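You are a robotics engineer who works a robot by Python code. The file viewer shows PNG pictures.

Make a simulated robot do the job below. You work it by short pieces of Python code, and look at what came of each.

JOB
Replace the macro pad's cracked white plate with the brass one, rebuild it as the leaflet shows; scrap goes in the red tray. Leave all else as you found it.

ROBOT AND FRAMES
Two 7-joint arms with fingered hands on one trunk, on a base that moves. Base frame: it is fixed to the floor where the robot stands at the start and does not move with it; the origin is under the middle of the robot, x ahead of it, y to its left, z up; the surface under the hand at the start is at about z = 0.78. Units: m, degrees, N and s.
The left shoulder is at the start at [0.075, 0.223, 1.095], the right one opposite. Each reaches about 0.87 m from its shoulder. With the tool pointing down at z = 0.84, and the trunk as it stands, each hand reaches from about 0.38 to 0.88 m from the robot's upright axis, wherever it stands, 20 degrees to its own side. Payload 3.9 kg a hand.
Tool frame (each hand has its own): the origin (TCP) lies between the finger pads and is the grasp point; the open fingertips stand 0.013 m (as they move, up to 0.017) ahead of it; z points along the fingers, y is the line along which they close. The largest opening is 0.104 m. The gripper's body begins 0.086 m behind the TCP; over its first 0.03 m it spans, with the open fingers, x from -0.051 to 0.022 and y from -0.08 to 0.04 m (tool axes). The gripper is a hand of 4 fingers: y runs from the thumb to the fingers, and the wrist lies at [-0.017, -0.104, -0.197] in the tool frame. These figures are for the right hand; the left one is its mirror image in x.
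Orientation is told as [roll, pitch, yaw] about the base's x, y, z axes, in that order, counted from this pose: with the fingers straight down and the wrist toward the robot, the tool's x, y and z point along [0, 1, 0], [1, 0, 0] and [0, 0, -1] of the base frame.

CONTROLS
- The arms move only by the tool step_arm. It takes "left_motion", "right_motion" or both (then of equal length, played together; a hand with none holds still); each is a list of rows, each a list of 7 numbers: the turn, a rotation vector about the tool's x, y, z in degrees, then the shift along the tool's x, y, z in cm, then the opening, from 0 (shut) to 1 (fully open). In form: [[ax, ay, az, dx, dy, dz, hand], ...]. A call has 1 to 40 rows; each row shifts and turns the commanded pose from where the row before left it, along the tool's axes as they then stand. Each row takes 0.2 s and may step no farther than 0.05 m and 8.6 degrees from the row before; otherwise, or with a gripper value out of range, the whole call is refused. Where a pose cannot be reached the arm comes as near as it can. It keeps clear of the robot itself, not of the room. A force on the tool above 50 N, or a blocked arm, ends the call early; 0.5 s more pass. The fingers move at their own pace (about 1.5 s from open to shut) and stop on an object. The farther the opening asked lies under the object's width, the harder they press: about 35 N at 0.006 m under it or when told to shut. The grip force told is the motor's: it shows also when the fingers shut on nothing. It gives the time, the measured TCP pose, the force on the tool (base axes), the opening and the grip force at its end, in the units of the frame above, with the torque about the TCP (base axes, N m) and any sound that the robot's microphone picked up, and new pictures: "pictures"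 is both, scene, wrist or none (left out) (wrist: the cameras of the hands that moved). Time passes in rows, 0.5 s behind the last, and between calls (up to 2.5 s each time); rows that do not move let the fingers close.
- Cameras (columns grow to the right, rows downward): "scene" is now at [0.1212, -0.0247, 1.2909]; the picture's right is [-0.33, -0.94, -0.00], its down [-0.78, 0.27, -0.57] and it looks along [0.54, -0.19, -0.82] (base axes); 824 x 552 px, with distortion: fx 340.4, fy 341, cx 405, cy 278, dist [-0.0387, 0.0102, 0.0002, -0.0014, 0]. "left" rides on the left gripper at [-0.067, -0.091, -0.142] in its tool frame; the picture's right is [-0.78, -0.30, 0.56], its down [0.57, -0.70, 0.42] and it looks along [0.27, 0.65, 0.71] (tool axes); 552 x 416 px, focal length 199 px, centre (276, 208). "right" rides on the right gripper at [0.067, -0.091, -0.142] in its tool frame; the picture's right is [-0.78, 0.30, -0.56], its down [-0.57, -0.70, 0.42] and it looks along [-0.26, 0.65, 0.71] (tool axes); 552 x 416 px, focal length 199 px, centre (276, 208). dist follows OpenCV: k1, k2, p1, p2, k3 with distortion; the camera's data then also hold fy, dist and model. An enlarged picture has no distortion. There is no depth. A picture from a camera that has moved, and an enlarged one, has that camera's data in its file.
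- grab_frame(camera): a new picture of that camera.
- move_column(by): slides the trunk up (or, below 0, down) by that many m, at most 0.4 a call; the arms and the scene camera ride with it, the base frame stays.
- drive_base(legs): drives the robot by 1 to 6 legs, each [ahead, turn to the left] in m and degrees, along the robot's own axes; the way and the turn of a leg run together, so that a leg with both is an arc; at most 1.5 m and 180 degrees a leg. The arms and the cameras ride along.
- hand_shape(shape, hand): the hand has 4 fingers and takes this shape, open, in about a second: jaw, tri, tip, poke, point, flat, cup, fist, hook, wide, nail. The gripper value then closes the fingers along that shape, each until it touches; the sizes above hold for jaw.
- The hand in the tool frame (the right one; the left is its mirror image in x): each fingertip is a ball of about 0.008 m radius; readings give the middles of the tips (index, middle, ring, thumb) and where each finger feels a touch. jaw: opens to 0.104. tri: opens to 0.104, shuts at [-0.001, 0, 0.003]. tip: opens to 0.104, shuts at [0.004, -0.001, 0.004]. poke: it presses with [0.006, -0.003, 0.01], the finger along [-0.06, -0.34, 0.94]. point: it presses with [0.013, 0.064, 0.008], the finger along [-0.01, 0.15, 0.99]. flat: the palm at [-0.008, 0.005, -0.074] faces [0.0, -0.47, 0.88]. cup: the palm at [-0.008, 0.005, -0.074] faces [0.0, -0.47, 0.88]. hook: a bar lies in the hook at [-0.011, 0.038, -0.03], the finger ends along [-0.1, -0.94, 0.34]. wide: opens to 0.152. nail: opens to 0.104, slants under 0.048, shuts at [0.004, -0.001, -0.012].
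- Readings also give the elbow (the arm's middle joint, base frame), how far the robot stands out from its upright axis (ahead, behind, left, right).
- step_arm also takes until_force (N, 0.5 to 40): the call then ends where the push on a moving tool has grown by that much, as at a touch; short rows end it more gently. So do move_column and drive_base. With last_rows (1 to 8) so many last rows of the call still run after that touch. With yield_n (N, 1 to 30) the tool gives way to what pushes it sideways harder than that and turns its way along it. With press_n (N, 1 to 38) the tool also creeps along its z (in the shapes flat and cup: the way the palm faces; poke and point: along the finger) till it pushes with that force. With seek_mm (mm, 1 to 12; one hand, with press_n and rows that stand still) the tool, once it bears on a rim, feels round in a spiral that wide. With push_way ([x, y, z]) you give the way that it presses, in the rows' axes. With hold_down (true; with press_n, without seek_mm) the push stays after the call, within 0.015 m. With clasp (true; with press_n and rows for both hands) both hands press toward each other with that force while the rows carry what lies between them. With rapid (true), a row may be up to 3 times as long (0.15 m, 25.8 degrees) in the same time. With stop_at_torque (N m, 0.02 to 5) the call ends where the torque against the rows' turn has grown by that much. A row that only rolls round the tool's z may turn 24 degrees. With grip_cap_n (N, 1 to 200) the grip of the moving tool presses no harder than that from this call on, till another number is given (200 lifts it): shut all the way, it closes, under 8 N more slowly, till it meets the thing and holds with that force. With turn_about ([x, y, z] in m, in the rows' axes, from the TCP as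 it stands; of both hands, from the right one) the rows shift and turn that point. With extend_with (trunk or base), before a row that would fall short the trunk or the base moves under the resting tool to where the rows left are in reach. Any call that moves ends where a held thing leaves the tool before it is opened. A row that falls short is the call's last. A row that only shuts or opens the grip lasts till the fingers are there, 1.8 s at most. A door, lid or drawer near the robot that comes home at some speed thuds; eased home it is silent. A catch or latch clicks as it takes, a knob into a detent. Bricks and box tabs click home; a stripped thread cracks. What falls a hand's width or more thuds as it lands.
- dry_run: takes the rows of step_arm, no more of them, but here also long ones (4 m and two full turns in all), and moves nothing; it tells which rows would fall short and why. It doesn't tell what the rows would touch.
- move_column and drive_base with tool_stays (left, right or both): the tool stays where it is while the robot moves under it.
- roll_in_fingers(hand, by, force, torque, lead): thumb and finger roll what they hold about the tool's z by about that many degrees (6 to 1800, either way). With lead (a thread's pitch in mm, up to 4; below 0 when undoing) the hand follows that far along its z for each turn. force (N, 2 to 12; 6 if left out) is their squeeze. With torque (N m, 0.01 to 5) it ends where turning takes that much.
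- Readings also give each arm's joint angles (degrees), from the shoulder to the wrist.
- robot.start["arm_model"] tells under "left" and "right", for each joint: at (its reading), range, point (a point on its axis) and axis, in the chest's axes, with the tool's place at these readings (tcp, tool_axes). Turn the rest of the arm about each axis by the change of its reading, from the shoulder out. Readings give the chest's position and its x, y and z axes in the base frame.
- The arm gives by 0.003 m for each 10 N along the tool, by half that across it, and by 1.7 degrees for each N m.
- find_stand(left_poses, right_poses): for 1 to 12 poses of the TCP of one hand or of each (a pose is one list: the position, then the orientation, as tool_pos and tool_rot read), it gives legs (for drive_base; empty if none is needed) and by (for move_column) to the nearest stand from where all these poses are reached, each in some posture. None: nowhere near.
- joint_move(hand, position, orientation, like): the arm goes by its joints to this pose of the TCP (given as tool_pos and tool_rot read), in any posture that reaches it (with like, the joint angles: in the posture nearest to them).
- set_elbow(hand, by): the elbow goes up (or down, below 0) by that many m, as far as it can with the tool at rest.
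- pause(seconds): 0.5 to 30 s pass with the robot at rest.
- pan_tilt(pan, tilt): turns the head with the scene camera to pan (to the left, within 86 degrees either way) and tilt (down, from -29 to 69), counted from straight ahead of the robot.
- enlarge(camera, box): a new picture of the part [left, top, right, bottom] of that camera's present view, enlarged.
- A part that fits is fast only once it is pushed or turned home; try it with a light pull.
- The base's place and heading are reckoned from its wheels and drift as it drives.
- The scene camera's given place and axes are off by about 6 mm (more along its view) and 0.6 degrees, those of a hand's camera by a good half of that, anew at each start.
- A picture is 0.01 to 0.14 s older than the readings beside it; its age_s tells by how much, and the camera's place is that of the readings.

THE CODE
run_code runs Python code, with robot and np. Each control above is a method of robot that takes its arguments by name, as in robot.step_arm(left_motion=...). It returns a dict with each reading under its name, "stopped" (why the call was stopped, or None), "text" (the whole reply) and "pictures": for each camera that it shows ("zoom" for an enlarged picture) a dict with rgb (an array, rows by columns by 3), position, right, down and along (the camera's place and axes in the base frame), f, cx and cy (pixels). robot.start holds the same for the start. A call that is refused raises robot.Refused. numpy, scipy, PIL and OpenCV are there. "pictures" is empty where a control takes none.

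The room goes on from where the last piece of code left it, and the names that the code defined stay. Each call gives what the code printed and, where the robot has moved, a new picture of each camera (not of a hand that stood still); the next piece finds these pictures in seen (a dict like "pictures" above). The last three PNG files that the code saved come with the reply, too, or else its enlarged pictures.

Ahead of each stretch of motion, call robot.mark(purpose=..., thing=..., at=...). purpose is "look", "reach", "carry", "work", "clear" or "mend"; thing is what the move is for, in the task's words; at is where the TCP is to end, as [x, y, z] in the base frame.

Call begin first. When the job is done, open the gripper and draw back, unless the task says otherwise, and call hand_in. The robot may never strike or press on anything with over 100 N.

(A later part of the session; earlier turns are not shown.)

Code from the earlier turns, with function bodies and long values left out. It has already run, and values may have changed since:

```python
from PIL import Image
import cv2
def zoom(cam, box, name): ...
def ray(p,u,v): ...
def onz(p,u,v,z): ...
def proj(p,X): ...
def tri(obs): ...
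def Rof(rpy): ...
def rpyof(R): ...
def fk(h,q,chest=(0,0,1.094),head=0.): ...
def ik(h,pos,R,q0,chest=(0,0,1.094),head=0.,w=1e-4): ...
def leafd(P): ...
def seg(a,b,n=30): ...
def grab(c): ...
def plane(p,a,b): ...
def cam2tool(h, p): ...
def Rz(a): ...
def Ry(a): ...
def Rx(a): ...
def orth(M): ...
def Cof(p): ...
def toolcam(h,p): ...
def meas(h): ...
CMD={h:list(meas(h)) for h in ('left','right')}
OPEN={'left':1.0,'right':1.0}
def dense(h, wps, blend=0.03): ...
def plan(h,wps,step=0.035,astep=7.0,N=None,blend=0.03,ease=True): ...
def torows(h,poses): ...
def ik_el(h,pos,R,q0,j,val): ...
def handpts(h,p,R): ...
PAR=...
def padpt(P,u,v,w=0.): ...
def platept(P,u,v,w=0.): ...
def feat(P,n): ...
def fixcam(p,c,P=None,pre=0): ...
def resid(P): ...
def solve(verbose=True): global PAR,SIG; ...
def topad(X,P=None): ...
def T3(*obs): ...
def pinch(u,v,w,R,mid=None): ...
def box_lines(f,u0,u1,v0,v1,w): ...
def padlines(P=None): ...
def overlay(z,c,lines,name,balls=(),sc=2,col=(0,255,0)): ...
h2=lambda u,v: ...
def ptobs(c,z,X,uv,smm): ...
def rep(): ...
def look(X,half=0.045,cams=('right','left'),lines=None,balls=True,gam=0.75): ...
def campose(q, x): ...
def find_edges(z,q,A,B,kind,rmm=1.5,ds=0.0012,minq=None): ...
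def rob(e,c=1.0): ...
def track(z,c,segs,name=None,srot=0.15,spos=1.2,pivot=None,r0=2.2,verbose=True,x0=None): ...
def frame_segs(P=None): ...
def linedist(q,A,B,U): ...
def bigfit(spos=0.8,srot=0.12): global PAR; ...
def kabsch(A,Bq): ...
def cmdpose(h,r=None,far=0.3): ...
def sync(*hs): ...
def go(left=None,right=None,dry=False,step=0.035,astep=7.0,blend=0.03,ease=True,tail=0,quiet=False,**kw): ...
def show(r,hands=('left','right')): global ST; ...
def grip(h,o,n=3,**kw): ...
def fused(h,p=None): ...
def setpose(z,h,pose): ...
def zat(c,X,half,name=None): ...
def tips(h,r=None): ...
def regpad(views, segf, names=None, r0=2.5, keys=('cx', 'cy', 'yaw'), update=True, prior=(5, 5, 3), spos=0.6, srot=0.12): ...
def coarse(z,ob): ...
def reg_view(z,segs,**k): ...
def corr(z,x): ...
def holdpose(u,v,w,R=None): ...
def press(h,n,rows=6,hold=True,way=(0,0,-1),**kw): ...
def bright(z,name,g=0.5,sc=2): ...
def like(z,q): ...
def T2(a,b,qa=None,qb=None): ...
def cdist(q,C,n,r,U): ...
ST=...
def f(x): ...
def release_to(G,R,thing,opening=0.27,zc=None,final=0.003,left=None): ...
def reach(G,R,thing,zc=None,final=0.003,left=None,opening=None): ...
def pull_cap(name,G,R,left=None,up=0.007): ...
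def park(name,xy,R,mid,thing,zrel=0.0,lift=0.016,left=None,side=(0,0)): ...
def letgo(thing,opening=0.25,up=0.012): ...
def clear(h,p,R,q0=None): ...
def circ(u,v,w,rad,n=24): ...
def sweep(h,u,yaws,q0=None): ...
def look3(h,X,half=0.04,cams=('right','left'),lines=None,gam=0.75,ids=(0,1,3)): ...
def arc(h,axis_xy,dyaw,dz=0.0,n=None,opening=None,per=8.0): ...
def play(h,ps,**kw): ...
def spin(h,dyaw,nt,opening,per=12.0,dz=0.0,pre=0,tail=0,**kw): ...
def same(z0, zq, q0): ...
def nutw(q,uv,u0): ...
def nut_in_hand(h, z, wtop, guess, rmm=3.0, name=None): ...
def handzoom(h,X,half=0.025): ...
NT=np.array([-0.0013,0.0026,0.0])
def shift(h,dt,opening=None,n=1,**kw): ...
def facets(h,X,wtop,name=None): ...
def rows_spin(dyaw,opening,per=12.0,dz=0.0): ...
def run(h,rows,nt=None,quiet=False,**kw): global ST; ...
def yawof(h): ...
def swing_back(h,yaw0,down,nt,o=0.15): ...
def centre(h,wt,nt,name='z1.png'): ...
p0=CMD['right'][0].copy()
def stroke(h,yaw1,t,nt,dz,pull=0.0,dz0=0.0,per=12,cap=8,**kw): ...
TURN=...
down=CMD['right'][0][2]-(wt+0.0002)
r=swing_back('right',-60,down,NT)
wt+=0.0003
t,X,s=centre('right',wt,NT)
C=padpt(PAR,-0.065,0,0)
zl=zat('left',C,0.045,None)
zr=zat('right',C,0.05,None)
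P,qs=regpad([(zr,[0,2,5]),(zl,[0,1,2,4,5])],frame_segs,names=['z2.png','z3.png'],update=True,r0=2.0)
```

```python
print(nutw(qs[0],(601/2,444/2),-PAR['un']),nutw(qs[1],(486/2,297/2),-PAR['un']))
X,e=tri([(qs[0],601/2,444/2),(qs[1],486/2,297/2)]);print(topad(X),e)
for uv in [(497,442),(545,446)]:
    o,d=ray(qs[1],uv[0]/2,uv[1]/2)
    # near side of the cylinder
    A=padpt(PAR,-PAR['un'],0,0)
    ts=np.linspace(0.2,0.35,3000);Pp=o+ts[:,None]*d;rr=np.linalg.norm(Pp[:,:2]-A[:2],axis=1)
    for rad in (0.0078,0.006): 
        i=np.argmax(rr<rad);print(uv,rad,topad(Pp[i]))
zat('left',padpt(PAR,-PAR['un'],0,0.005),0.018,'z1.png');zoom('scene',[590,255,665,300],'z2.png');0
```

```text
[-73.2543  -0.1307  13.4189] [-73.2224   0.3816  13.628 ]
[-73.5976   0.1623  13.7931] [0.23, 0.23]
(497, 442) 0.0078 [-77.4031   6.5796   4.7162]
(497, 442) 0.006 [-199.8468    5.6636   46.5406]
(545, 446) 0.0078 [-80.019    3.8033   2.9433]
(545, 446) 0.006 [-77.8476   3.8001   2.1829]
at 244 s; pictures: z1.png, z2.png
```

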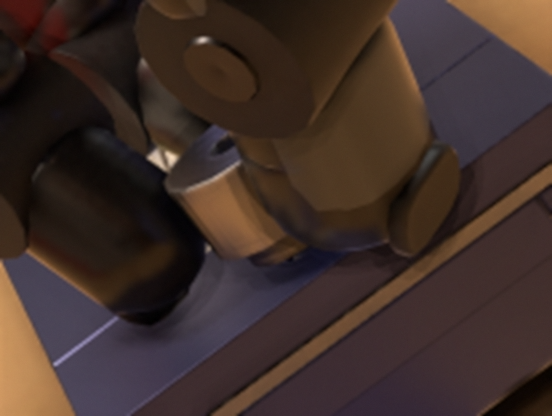

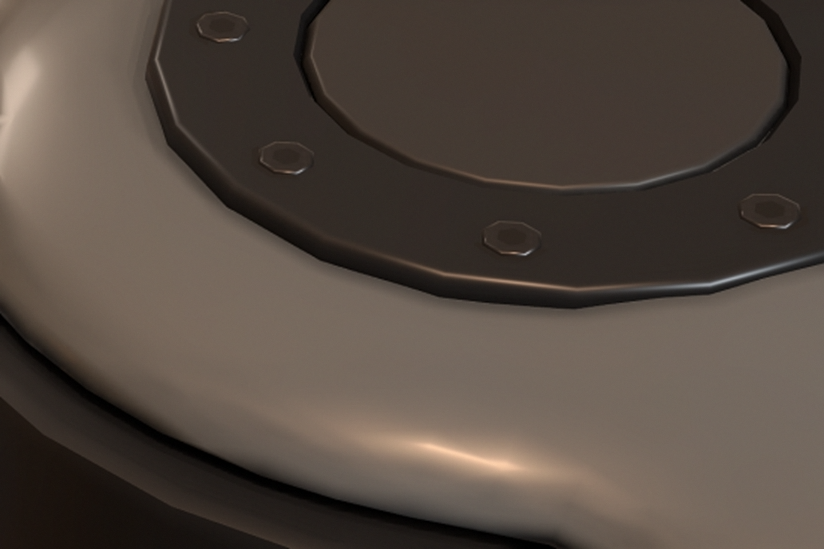

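```python
wt=PAR['zt']+0.0136
def centre(h,wt,nt,name='z1.png'):
    p,R=CMD[h];g=p+R@np.array([nt[0],nt[1],0]);g[2]=wt
    z=handzoom(h,g);t,X,s=nut_in_hand(h,z,wt,g,4.0,name)
    # the dark part of the bore lies a little toward the camera: correct by 0.6 mm
    v=X-z['position'];v[2]=0;v=v/np.linalg.norm(v)*0.0006;X=X+v;t=t+R.T@v
    print(' nut in hand',(t*1000).round(1),'at',X.round(4),'score',round(s,2));return t,X,s
def undo_loop(h,yaw0,yaw1,nt,n,first=True,pull=0.0025):
    global wt,TURN,t
    for k in range(n):
        if k or not first:
            r=swing_back(h,yaw0,CMD[h][0][2]-(wt+0.0006),nt)
            if r['stopped']: return 'stopped'
        t,X,s=centre(h,wt,nt)
        if s<0.35: return 'unsure'
        y0=yawof(h);r=stroke(h,yaw1,t,nt,0.0006,pull=pull);TURN+=yaw1-y0;wt+=0.0007*(yaw1-y0)/360
        fz=r[h+'_mean force'][2];print('  turned',round(TURN),CMD[h][0].round(4))
        if r['stopped']: return 'stopped'
        if fz>-1.0: return 'free?'
    return 'on'
TURN+=241
print(undo_loop('right',-60,66,NT,4))
zs=look3('right',padpt(PAR,-PAR['un'],0,0.01),0.03,lines=[circ(-PAR['un'],0,PAR['hn'],0.0075)],ids=())
```

```text
nut in hand [-2.7  4.7  0.8] at [ 0.4743 -0.0255  0.8175] score 0.64
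t=248.0 stop=None F=[-0.54, 1.68, -2.59] T=[0.04, -0.01, 0.01] w=0.0091 gf=7.5 yaw=65.9 
  turned 992 [ 0.4726 -0.0271  0.8219]
t=251.7 stop=None F=[0.6, 0.1, 0.8] T=[-0.03, 0.02, -0.01] w=0.016 gf=0.1 yaw=-60.1 
 nut in hand [-2.2  2.7  0.9] at [ 0.4737 -0.0256  0.8177] score 0.66
t=255.6 stop=None F=[-0.03, 2.09, -3.19] T=[0.03, 0.02, -0.01] w=0.0084 gf=8.2 yaw=66.1 
  turned 1118 [ 0.4717 -0.0277  0.8223]
t=259.1 stop=None F=[-0.7, 0.4, -0.1] T=[-0.02, 0.07, -0.03] w=0.016 gf=0.1 yaw=-60.3 
 nut in hand [-1.9  2.9  0.5] at [ 0.4736 -0.026   0.818 ] score 0.69
t=263.0 stop=None F=[-0.23, 1.69, -2.37] T=[0.01, -0.02, -0.01] w=0.0062 gf=8.4 yaw=66.0 
  turned 1244 [ 0.4714 -0.0282  0.8217]
t=266.7 stop=None F=[0.8, 0.1, -0.5] T=[0.03, 0.0, 0.0] w=0.0161 gf=0.0 yaw=-60.2 
 nut in hand [-2.1  3.1  0.4] at [ 0.4724 -0.0263  0.8182] score 0.69
t=271.0 stop=None F=[0.12, 0.25, -2.86] T=[0.01, 0.03, -0.02] w=0.0071 gf=8.2 yaw=65.9 
  turned 1370 [ 0.471  -0.0285  0.8226]
on
at 271 s; pictures: scene, right, z1.png, z2.png
```

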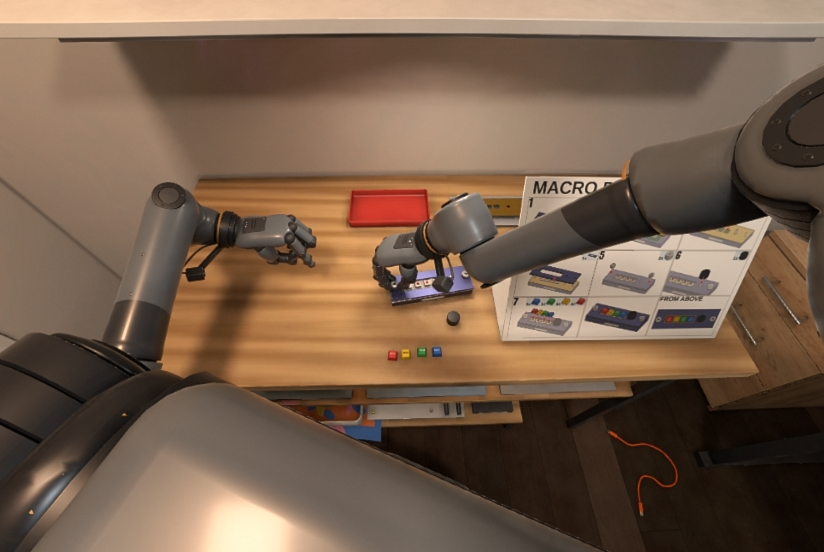

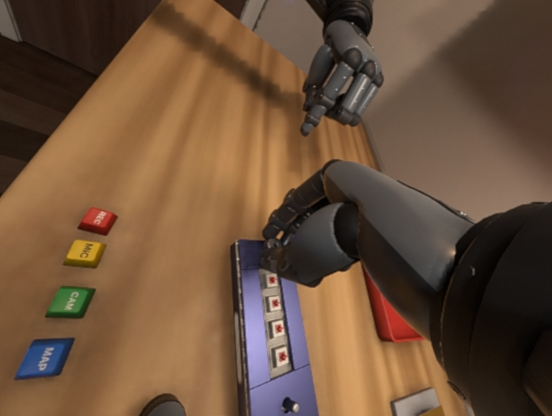

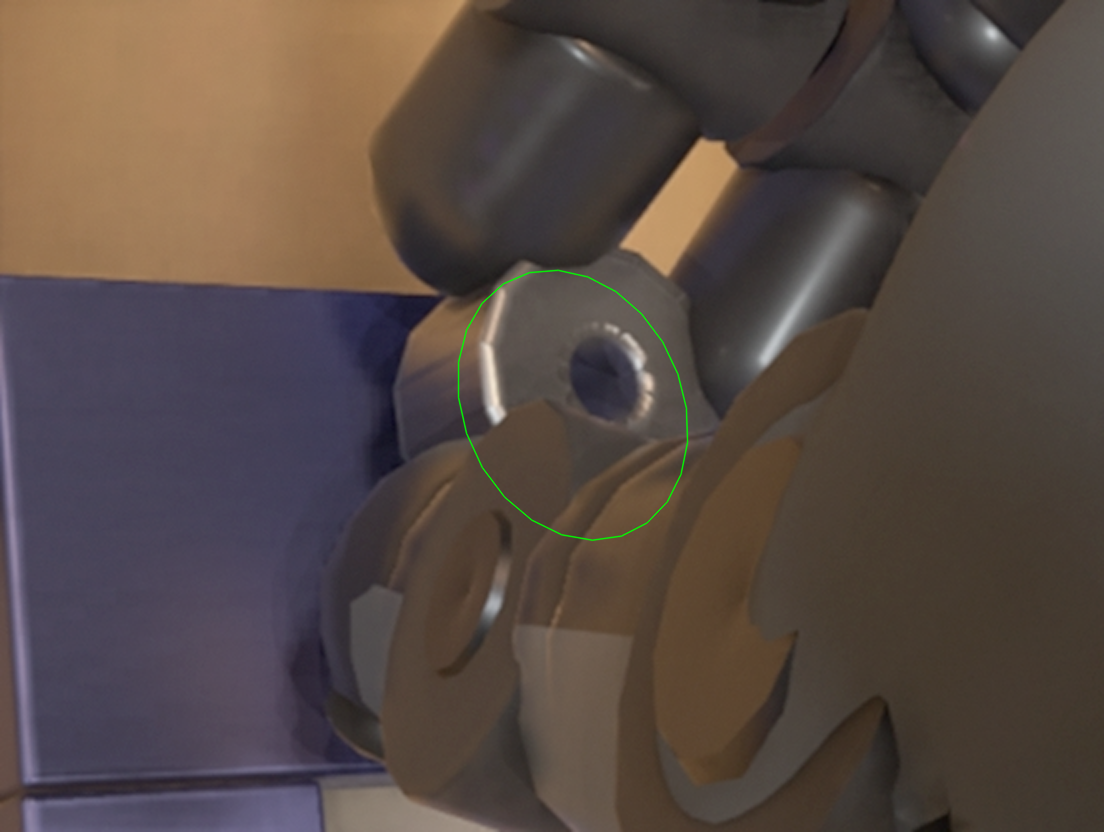

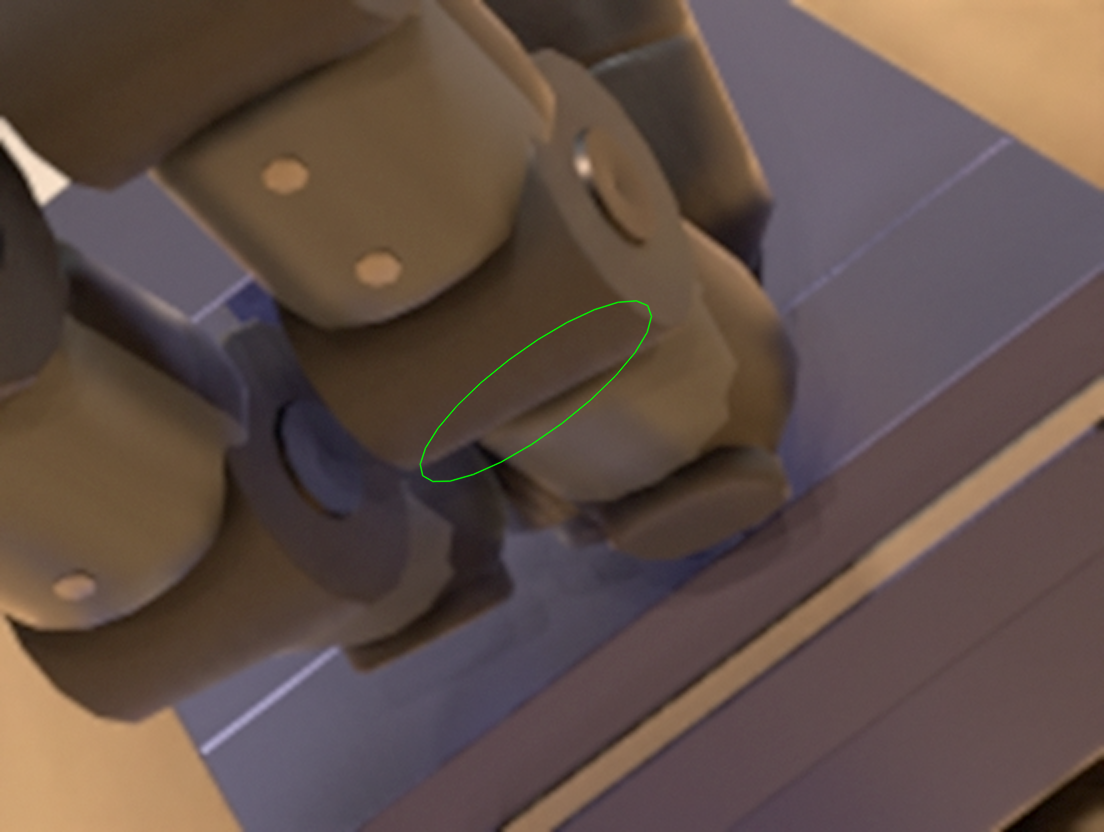

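```python
def cycle(h,yaw1,yaw0,t,nt,dz,per=16,back=20,o=0.15,pull=0.0,dz0=0.0,cap=8,**kw):
    d=np.array([t[0]-nt[0],t[1]-nt[1],0.0]);rows=[]
    if np.linalg.norm(d)>0.0012 or abs(dz0)>0.0006: d*=0.75;rows.append([0,0,0,d[0]*100,d[1]*100,-dz0*100,OPEN[h]])
    rows+=[[0,0,0,0,0,0,0.0]]
    y=yawof(h);sp=rows_spin(yaw1-y,0.0,per,dz)
    if pull:
        sp[-1][5]-=pull*50;sp.append([0,0,0,0,0,-pull*50,0.0]);rows+=sp+[[0,0,0,0,0,0,0.0]]*2
    else:
        rows+=sp+[[0,0,0,0,0,0,o]]+rows_spin(yaw0-yaw1,o,back)
    return run(h,rows,nt,quiet=True,grip_cap_n=cap,**kw),yaw1-y
def swing_back(h,yaw0,down,nt,o=0.15,per=20):
    rows=([[0,0,0,0,0,down*100,0.0]] if abs(down)>1e-4 else [])+[[0,0,0,0,0,0,o]]+rows_spin(yaw0-yawof(h),o,per=per)
    return run(h,rows,nt,quiet=True)
def undo_turn(h,yaw0,yaw1,nt,n=3,pull=0.003,zoff=0.0006):
    global wt,TURN
    if OPEN[h]==0:
        r=swing_back(h,yaw0,CMD[h][0][2]-(wt+zoff),nt)
        if r['stopped']: return 'stopped'
    for k in range(n):
        t,X,s=centre(h,wt,nt)
        if s<0.35: return 'unsure'
        last=(k==n-1 and pull>0)
        r,a=cycle(h,yaw1,yaw0,t,nt,0.0003,pull=pull if last else 0.0,dz0=wt+zoff-CMD[h][0][2]);TURN+=a;wt+=0.0007*a/360
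        print('  turned',round(TURN),CMD[h][0].round(4))
        if r['stopped']: return 'stopped'
    if not pull: return 'on'
    return 'free?' if r[h+'_mean force'][2]>-1.0 else 'on'
print(undo_turn('right',-64,70,NT))
zs=look3('right',padpt(PAR,-PAR['un'],0,0.01),0.03,lines=[circ(-PAR['un'],0,PAR['hn'],0.0075)],ids=())
```

```text
t=274.3 stop=None F=[0.2, -0.3, 0.0] T=[-0.01, 0.01, 0.03] w=0.0141 gf=0.0 yaw=-64.1 
 nut in hand [-1.7  2.6  0.8] at [ 0.4729 -0.0268  0.8185] score 0.82
t=280.0 stop=None F=[-0.1, 0.7, 0.7] T=[0.0, 0.02, 0.01] w=0.0173 gf=0.1 yaw=-64.0 
  turned 1504 [ 0.473  -0.0237  0.8189]
 nut in hand [-3.9  4.   0.7] at [ 0.4717 -0.0291  0.8187] score 0.84
t=285.7 stop=None F=[0.8, 1.1, -0.2] T=[0.0, 0.0, -0.02] w=0.0161 gf=0.0 yaw=-64.2 
  turned 1638 [ 0.4717 -0.0254  0.8196]
 nut in hand [-4.3 -0.3  0.5] at [ 0.4682 -0.0268  0.819 ] score 0.8
t=289.7 stop=None F=[-0.37, 1.45, -2.23] T=[0.0, -0.01, 0.02] w=0.0062 gf=8.0 yaw=69.8 
  turned 1772 [ 0.4667 -0.029   0.8222]
on
at 290 s; pictures: scene, right, z1.png, z2.png
```

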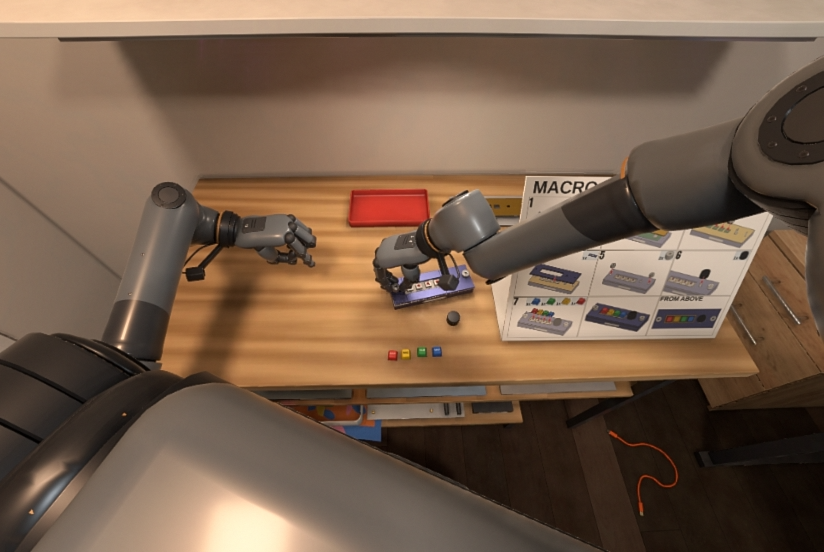

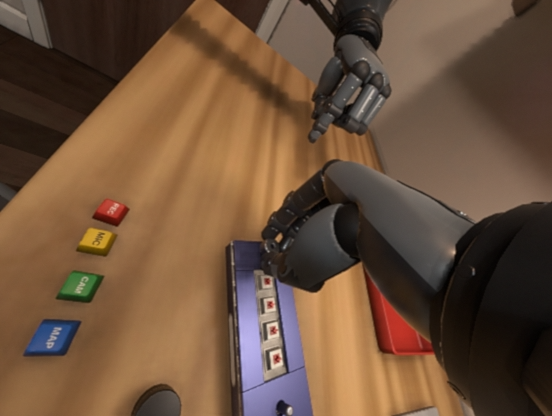

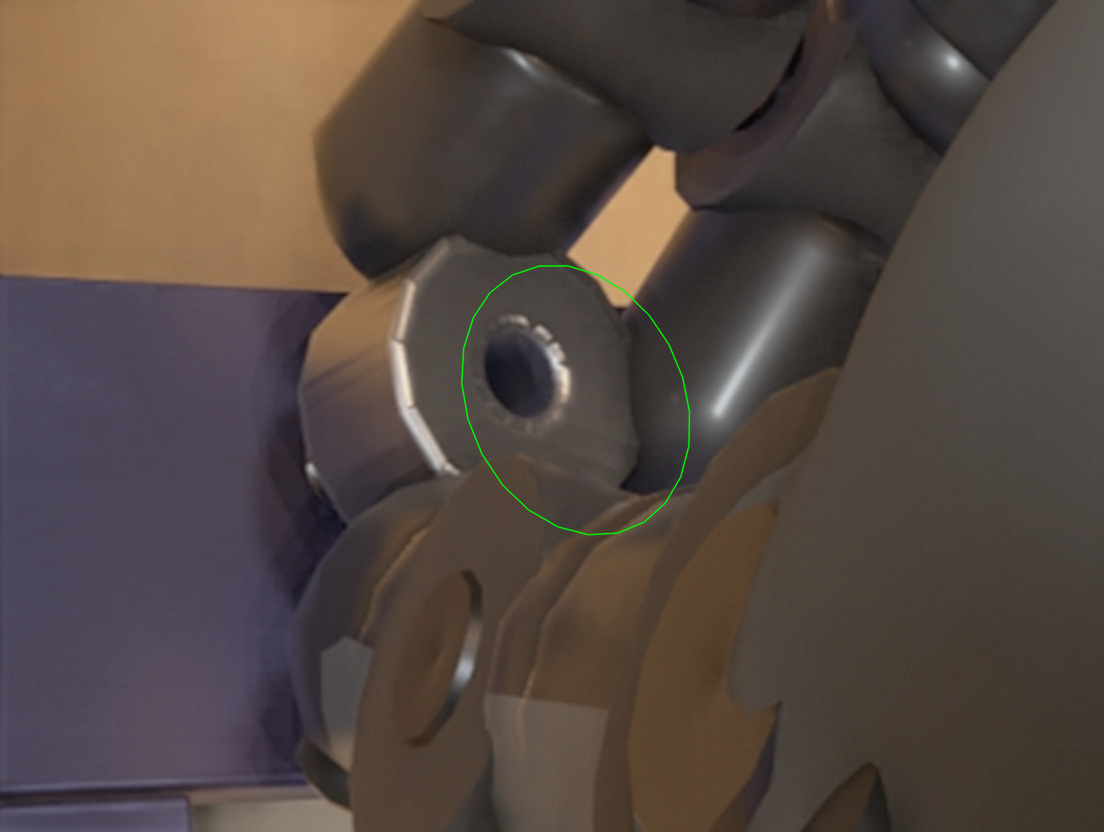

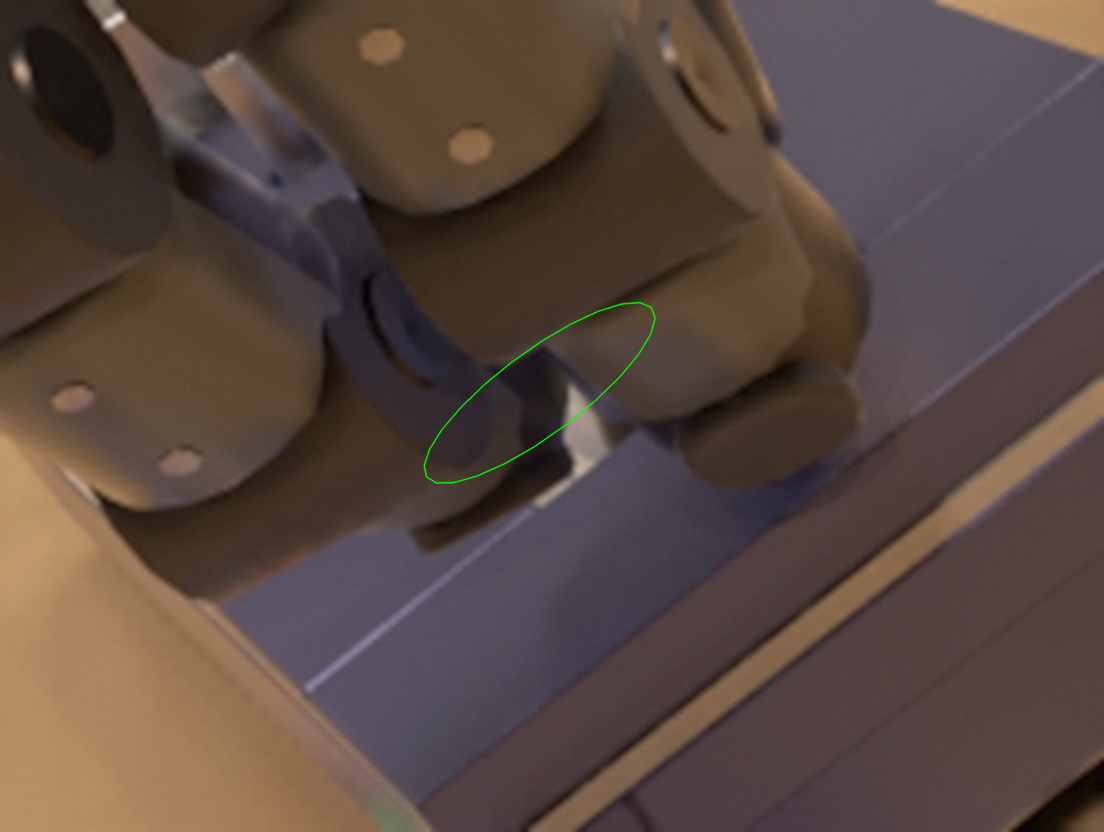

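```python
p,R=fused('right');X=p+R@NT
z=zat('scene',X,0.03,None);bright(z,'z1.png')
z=zat('right',X,0.018,None);Image.fromarray(cv2.resize(((z['rgb']/255.)**0.7*255).astype(np.uint8),None,fx=2,fy=2,interpolation=cv2.INTER_CUBIC)).save('z2.png')
zs_=zat('scene',padpt(PAR,0,0,0),0.11,'z3.png')
print(ST['right_fingertips'],ST.get('right_touch'))
```

```text
[[0.0079, 0.0113, 0.0045], [-0.0108, 0.0072, 0.003], [-0.0299, -0.0041, -0.0646], [-0.0021, -0.0143, 0.0025]] [[0.0052, 0.0072, 0.0048], [-0.0047, 0.0027, 0.0035], None, [-0.0001, -0.0077, 0.0024]]
at 290 s; pictures: z1.png, z2.png, z3.png
```

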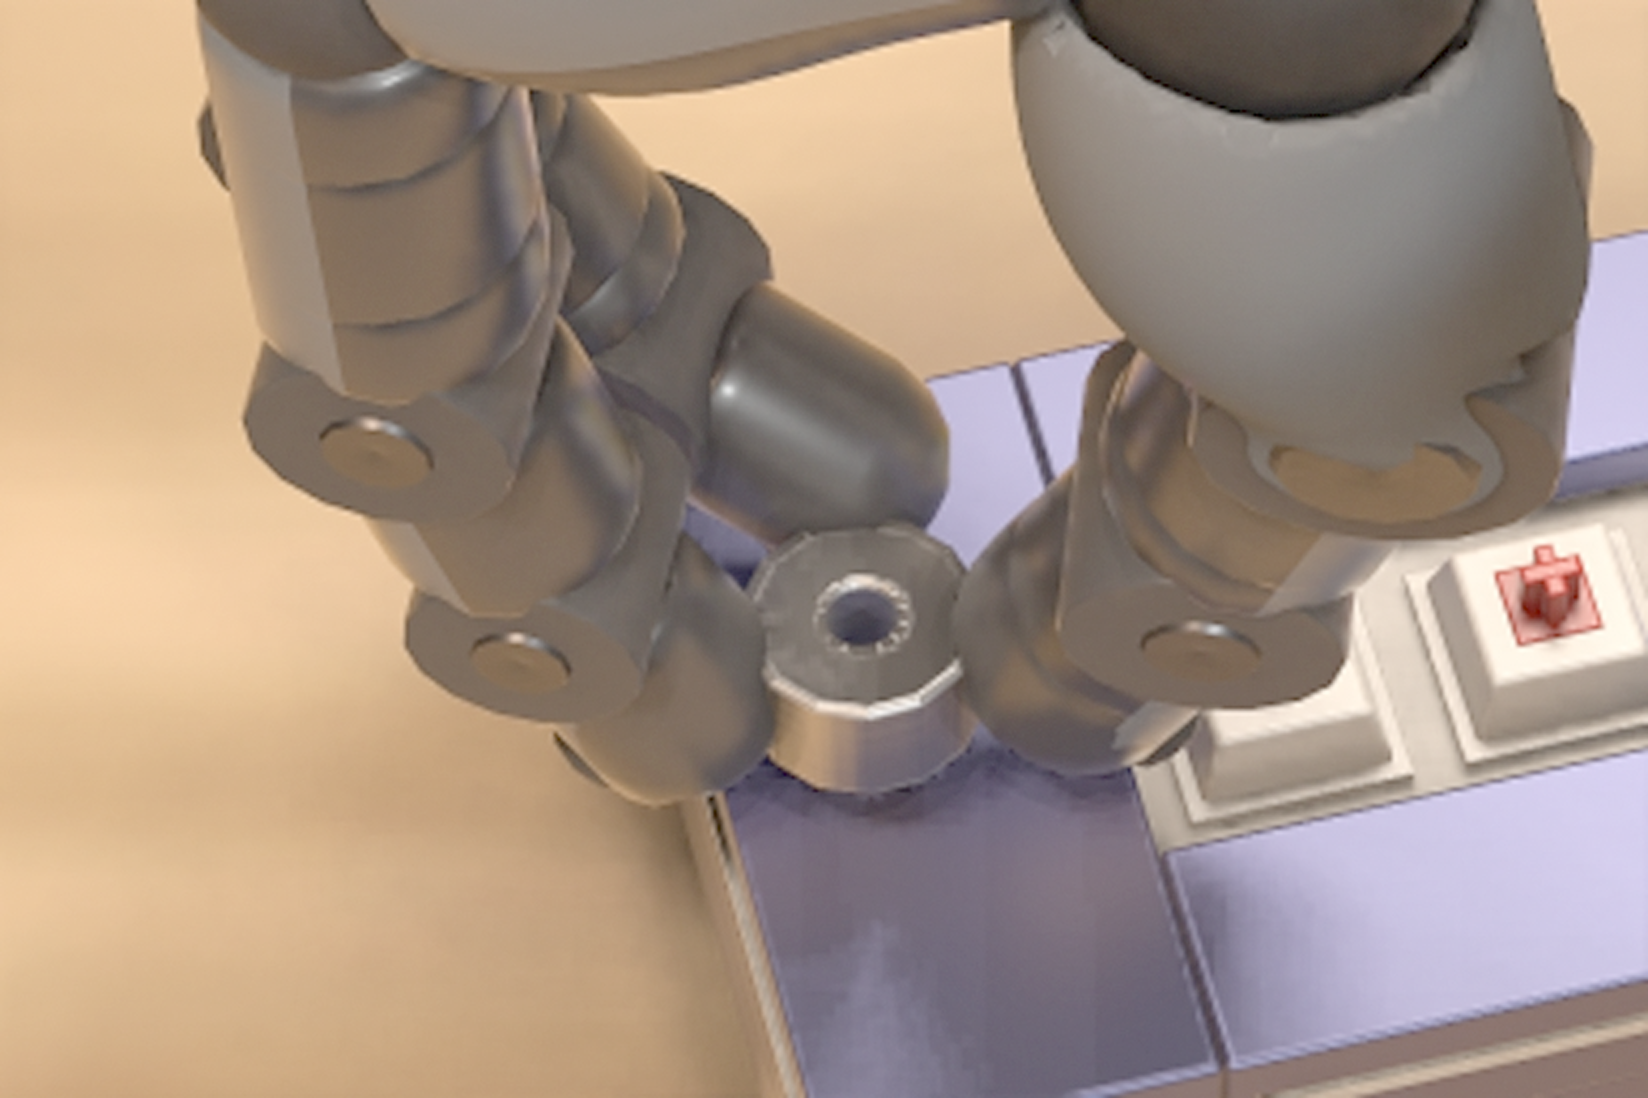

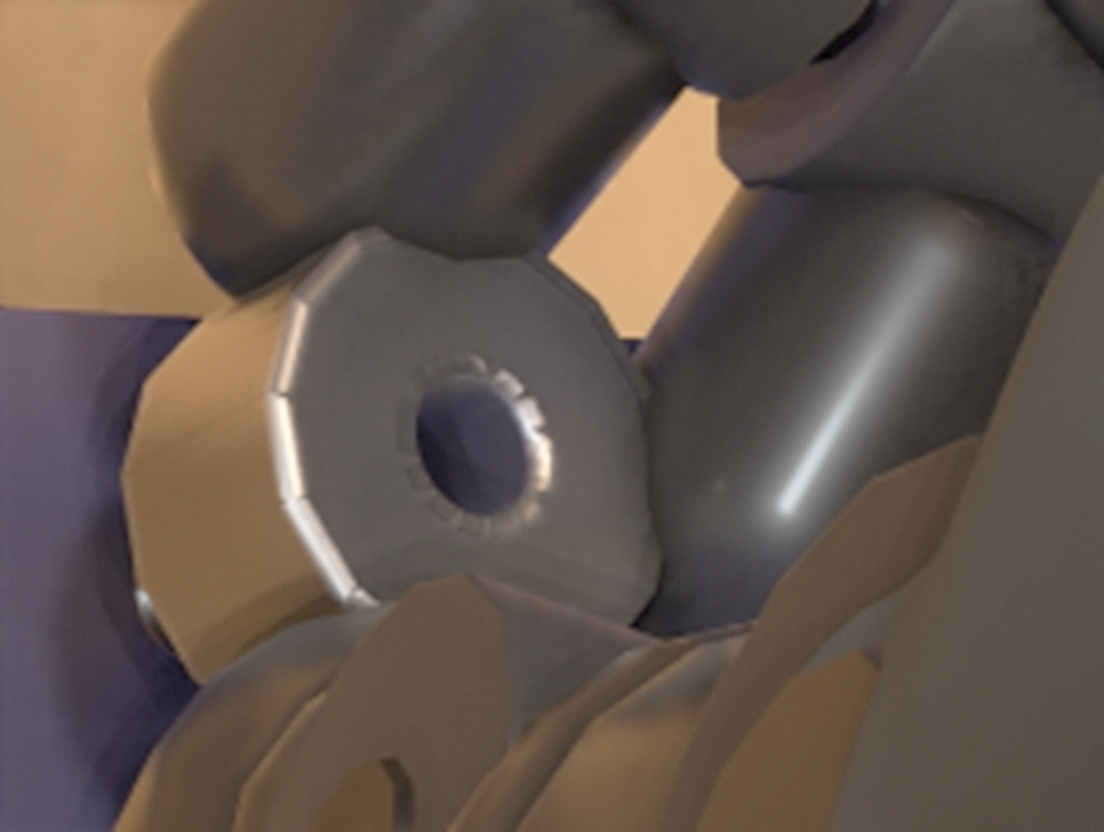

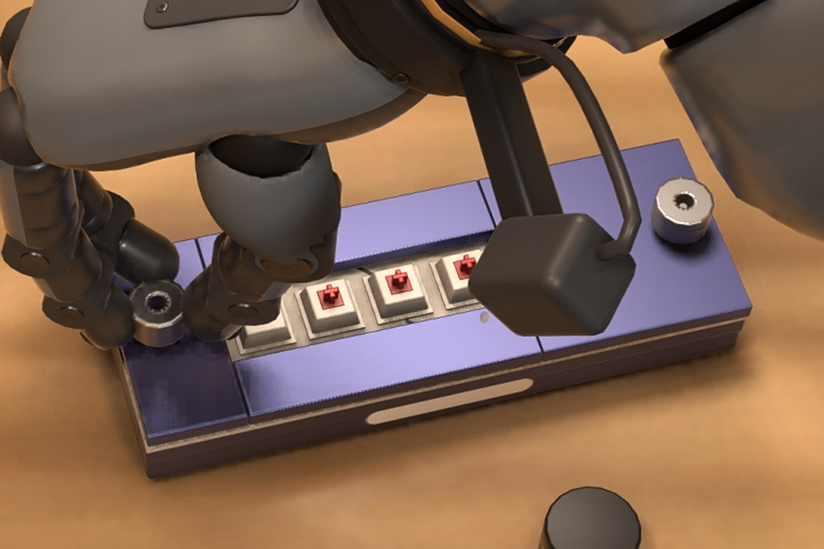

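```python
h='right'
down=CMD[h][0][2]-(wt-0.0008);print(down,wt-PAR['zt'])
sp=rows_spin(-20-yawof(h),0.15,per=14)
for i,q_ in enumerate(sp): q_[6]=min(0.40,0.17+max(0,i-2)*0.07)
r=run(h,[[0,0,0,0,0,0.3,0.0],[0,0,0,0,0,(down-0.003)*100,0.17]]+sp+[[0,0,0,0,0,0,0.40]],np.array([0.0,0.0,0]))
print(r['right_fingertips'])
PAR.update(cx=0.4775,cy=-0.1015,yaw=8.6)
C=padpt(PAR,-0.065,0,0);zl=zat('left',C,0.05,'z1.png');zr=zat('right',C,0.05,'z2.png');zs_=zat('scene',padpt(PAR,0,0,0),0.11,'z3.png')
```

```text
0.0037362705952191932 0.015361350212262148
t=293.0 stopped=None
 right: pos [0.4652, -0.029, 0.8193] rot [-0.3, 0.1, -20.1] F [0.4, -0.1, -0.7] T [-0.01, 0.02, -0.02] w 0.039 gf 0.1 tips [0.0087, 0.0291, 0.0046] [0.0, -0.0283, 0.0026]
[[0.0087, 0.0291, 0.0046], [-0.0114, 0.0287, 0.0047], [-0.0295, -0.0069, -0.054], [0.0, -0.0283, 0.0026]]
at 293 s; pictures: scene, right, z1.png, z2.png, z3.png
```

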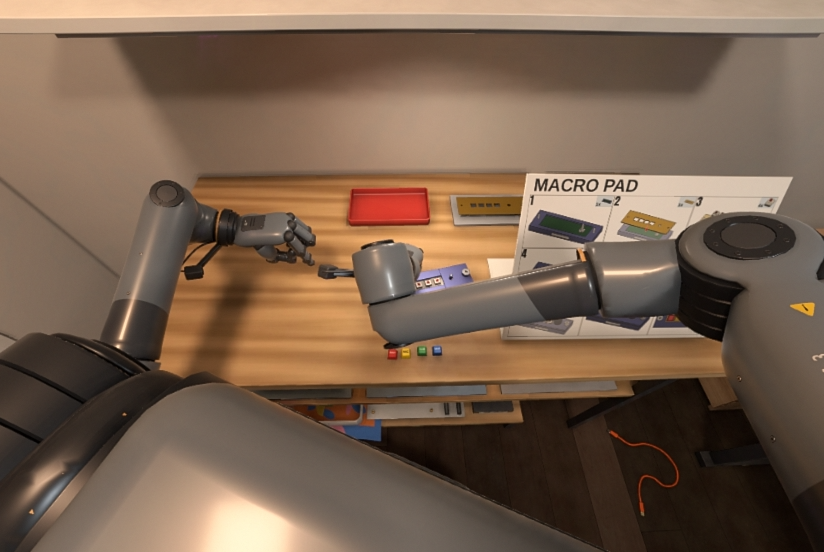

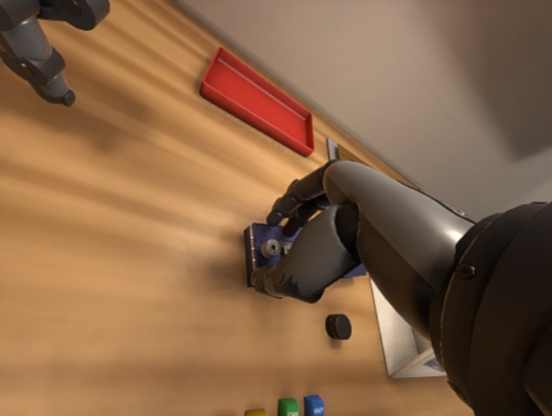

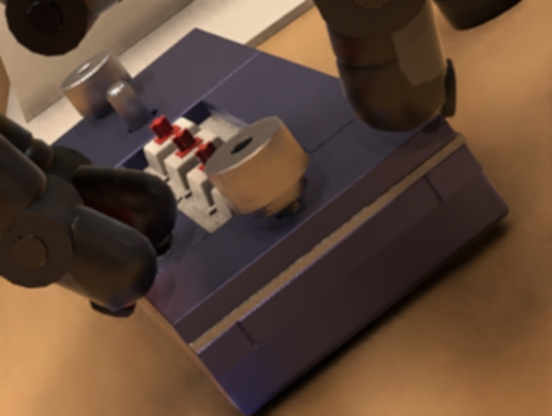

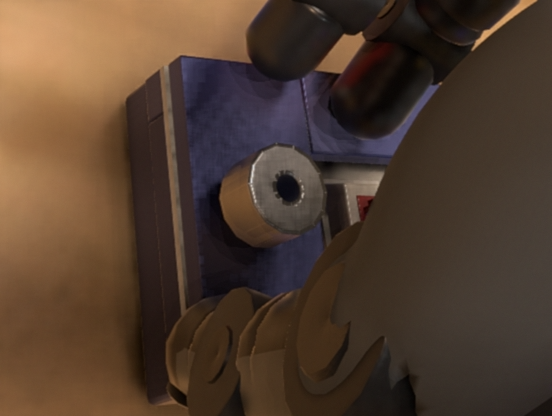

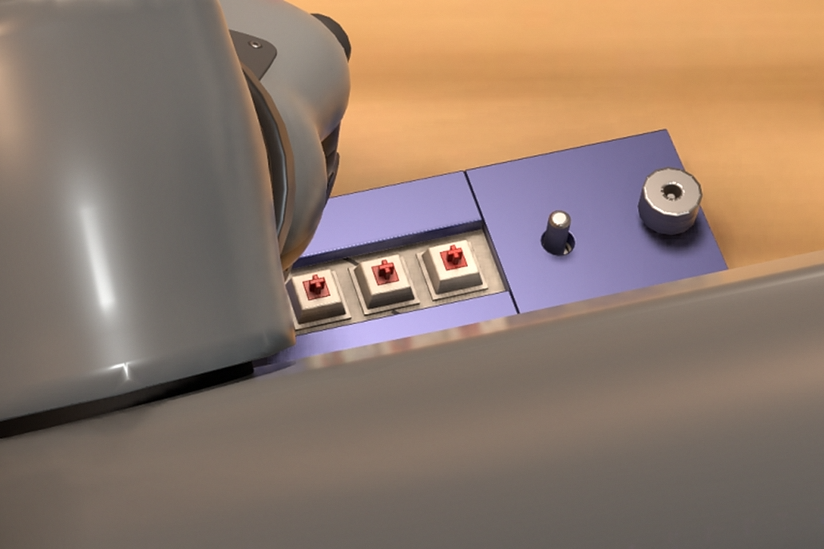

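```python
coarse(zl,dict(BL=(173,325),FL=(446,117),FR=(196,28)))
P,qs=regpad([(zr,[0,2,5]),(zl,[0,1,2,3,4,6]),(zs_,[0,3,7,9])],frame_segs,names=None,update=True,r0=2.0)
X,e=tri([(qs[0],288,188),(qs[1],242,145)]);print(topad(X),e,nutw(qs[1],(242,145),-PAR['un']))
def ovq(z,q,lines,name,sc=2,gam=0.7,col=(0,255,0)):
    im=cv2.resize(((z['rgb']/255.)**gam*255).astype(np.uint8),None,fx=sc,fy=sc,interpolation=cv2.INTER_CUBIC).copy()
    for l in lines: cv2.polylines(im,[np.round((proj(q,l)*sc-0.5)*16).astype(np.int32)],False,col,1,cv2.LINE_AA,4)
    Image.fromarray(im).save(name)
w=topad(X)[2]/1000;u0=-PAR['un']
L=[circ(u0,0,w,0.0078),circ(u0,0,w-0.009,0.0078),circ(u0,0,0,0.002),np.array([padpt(PAR,u0,0,0),padpt(PAR,u0,0,w)])]
z=zat('left',padpt(PAR,u0,0,0.008),0.022,None);ovq(z,same(zl,z,qs[1]),L,'z1.png');ovq(z,same(zl,z,qs[1]),[],'z2.png')
z=zat('right',padpt(PAR,u0,0,0.008),0.022,None);ovq(z,same(zr,z,qs[0]),L,'z3.png')
```

```text
[ 478.8307 -101.6645   10.2005]
  right [ 0.16  0.32 -0.12 -0.02 -0.01  0.03] 0(25):0.04 5(13):0.01
  left [-0.32 -0.13 -0.46  0.   -0.07 -0.03] 0(36):-0.16 1(100):0.06 2(37):-0.09 3(29):-0.05 4(11):0.06 6(14):0.07
  scene [ 0.16 -0.19  0.32 -0.01 -0.02 -0.01] 0(59):0.14 3(33):-0.05 7(14):0.04 9(46):-0.06
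 fit {'cx': np.float64(478.83), 'cy': np.float64(-101.49), 'yaw': np.float64(10.11)} change [-0.    0.17 -0.09]
[-73.7572  -0.3712  15.2937] [0.22, 0.22] [-73.3065  -0.6241  15.0441]
at 293 s; pictures: z1.png, z2.png, z3.png
```

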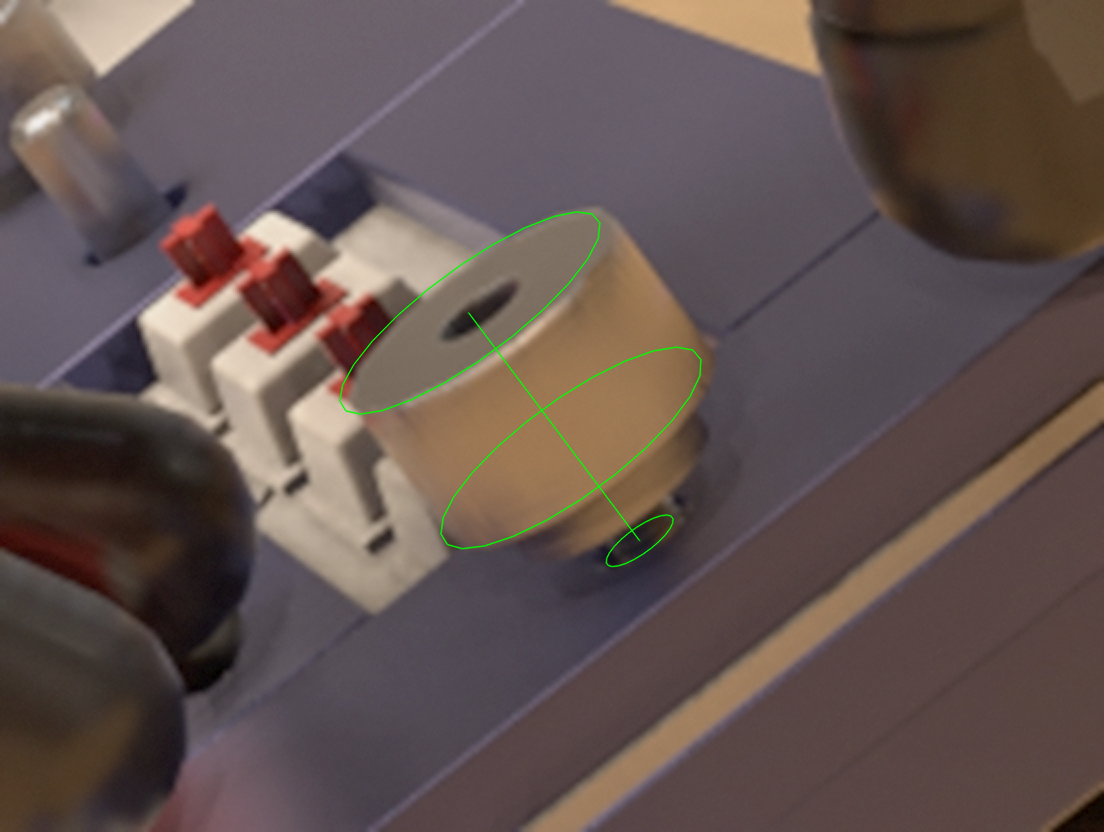

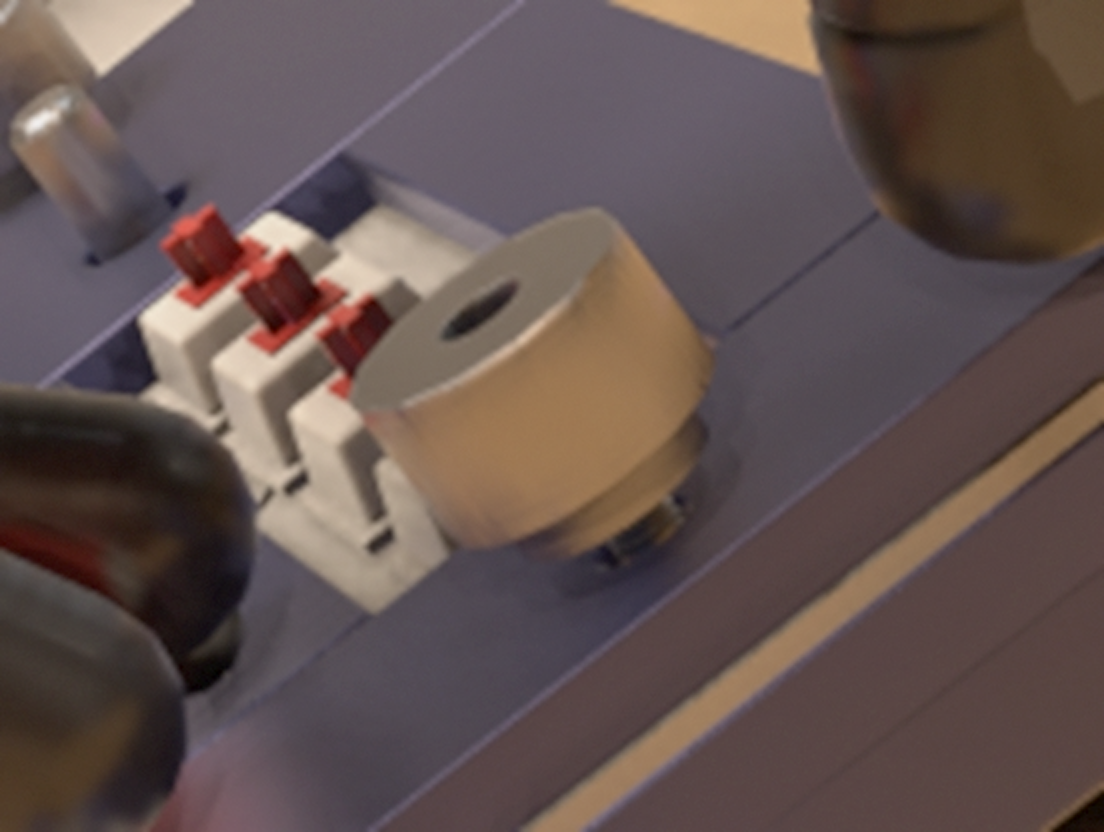

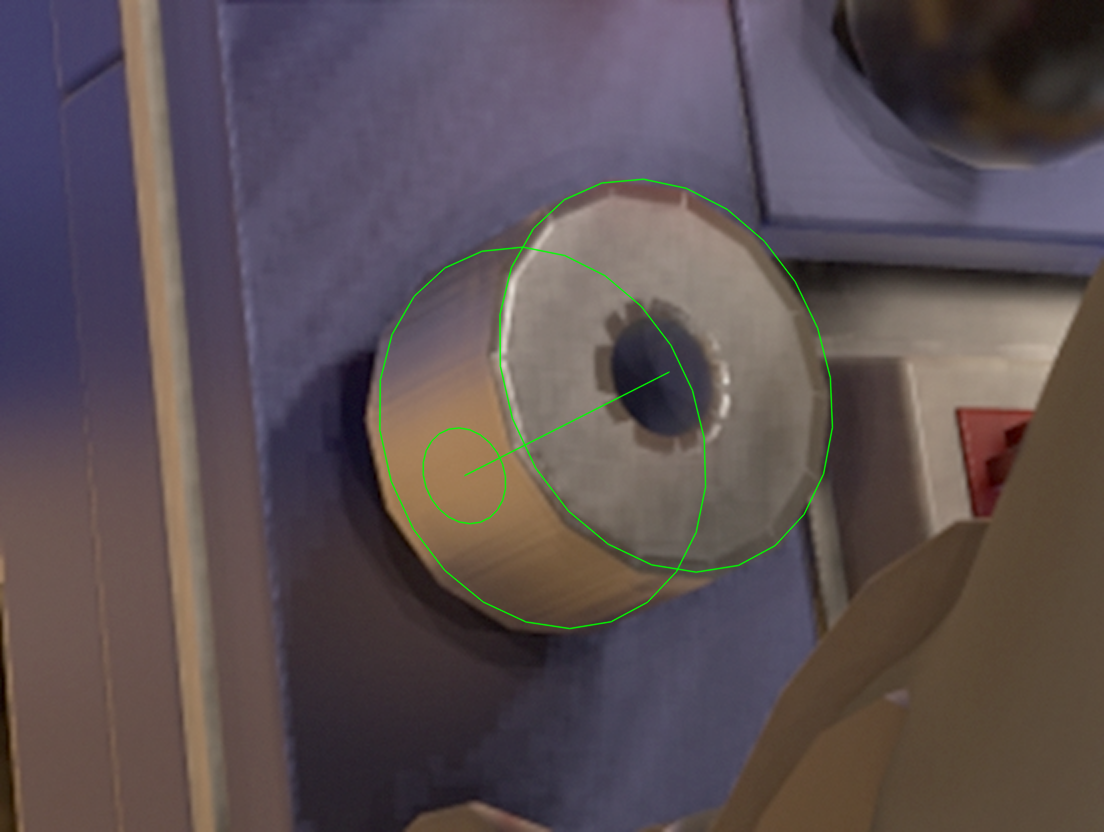

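```python
def bore(z,q,X,half=0.004):
    # centroid of the dark bore near the 3D point X
    uv=proj(q,X)[0];d=(X-q['position'])@q['along'];rad=half*q['f']/d
    g=cv2.GaussianBlur(z['rgb'].astype(np.float32).mean(2),(0,0),0.8);yy,xx=np.mgrid[:g.shape[0],:g.shape[1]]
    # keep inside the top face
    m=np.zeros(g.shape,np.uint8);a=np.linspace(0,2*np.pi,30);cv2.fillPoly(m,[np.round(proj(q,X+0.0058*np.c_[np.cos(a),np.sin(a),0*a])).astype(np.int32)],1);m=m>0
    hi=np.median(g[m]);lo=np.percentile(g[m],3);w=np.clip((0.5*(hi+lo)+0.15*(hi-lo)-g)/(hi-lo),0,0.3)*m
    return np.array([(w*xx).sum()/w.sum()+0.5,(w*yy).sum()/w.sum()+0.5])
def height(cam,u0,wg,segs,name=None):
    zl=zat(cam,padpt(PAR,u0*0.89,0,0),0.05,None)
    import io,contextlib
    with contextlib.redirect_stdout(io.StringIO()): P,qs=regpad([(zl,segs)],frame_segs,update=False,r0=2.0)
    X=padpt(P,u0,0,wg);b=bore(zl,qs[0],X);o,d=ray(qs[0],*b);A=padpt(P,u0,0,0);tt=(A[:2]-o[:2])@d[:2]/(d[:2]@d[:2]);w=(o+tt*d)[2]-P['zt']
    if name: ovq(zl,qs[0],[np.array([A_,B_]) for A_,B_,k in frame_segs(P)]+[np.array([A,o+tt*d])],name)
    print(' nut top w',round(w*1000,2),'pad',round(P['cx'],4),round(P['cy'],4),round(P['yaw'],2));return w,P
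def thumb_rows(t,th,sgn,n,rho=0.0143,dz=0.0,o=0.4,amax=80):
    pts=[(-amax-25,0.018)]+[(a,rho+(0.0004 if abs(a)==amax else 0)) for a in np.linspace(-amax,amax,7)]+[(amax+20,0.018),(50,0.0205),(0,0.0205)]
    seq=[(-55,0.0225)]
    for k in range(n): seq+=pts+([(-55,0.0205)] if k<n-1 else [])
    rows=[];cur=np.zeros(2)
    for a,rh in seq:
        a=np.radians(a*sgn);P_=np.array(t[:2])+rh*np.array([-np.sin(a),-np.cos(a)])-np.array(th[:2]);d=P_-cur;cur=P_
        rows.append([0,0,0,d[0]*100,d[1]*100,-dz*100/len(seq),o])
    return rows
w0,_=height('left',-PAR['un'],0.0152,[0,1,2,3,4,6])
wt=PAR['zt']+0.0152
t,X,s=centre('right',wt,np.zeros(3))
TH=np.array([0.0002,-0.0286])
rows=thumb_rows(t,TH,1,2);print(len(rows),np.round(rows,2)[:14,3:5].tolist())
robot.mark(purpose='work',thing='left thumb nut',at=CMD['right'][0].tolist())
r=run('right',rows)
w1,P=height('left',-PAR['un'],0.016,[0,1,2,3,4,6],'z2.png')
```

```text
nut top w 14.86 pad 0.4791 -0.1003 10.26
 nut in hand [-0.4  0.  -0.1] at [ 0.4659 -0.0296  0.8191] score 1.15
24 [[1.79, 1.57], [-0.1, 1.76], [-0.29, -0.72], [-0.3, -0.6], [-0.51, -0.42], [-0.64, -0.15], [-0.64, 0.15], [-0.51, 0.42], [-0.3, 0.6], [-0.32, 0.57], [0.2, -1.63], [1.57, -0.73], [1.68, 0.87], [0.06, 1.64]]
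t=298.3 stopped=None
 right: pos [0.4739, -0.0328, 0.8193] rot [-0.3, 0.1, -20.1] F [-0.1, -0.4, -0.9] T [0.02, 0.01, 0.02] w 0.0412 gf 0.1 tips [0.0087, 0.0291, 0.0046] [0.0, -0.0283, 0.0026]
 nut top w 14.99 pad 0.4791 -0.1025 10.16
at 298 s; pictures: scene, right, z1.png, z2.png
```

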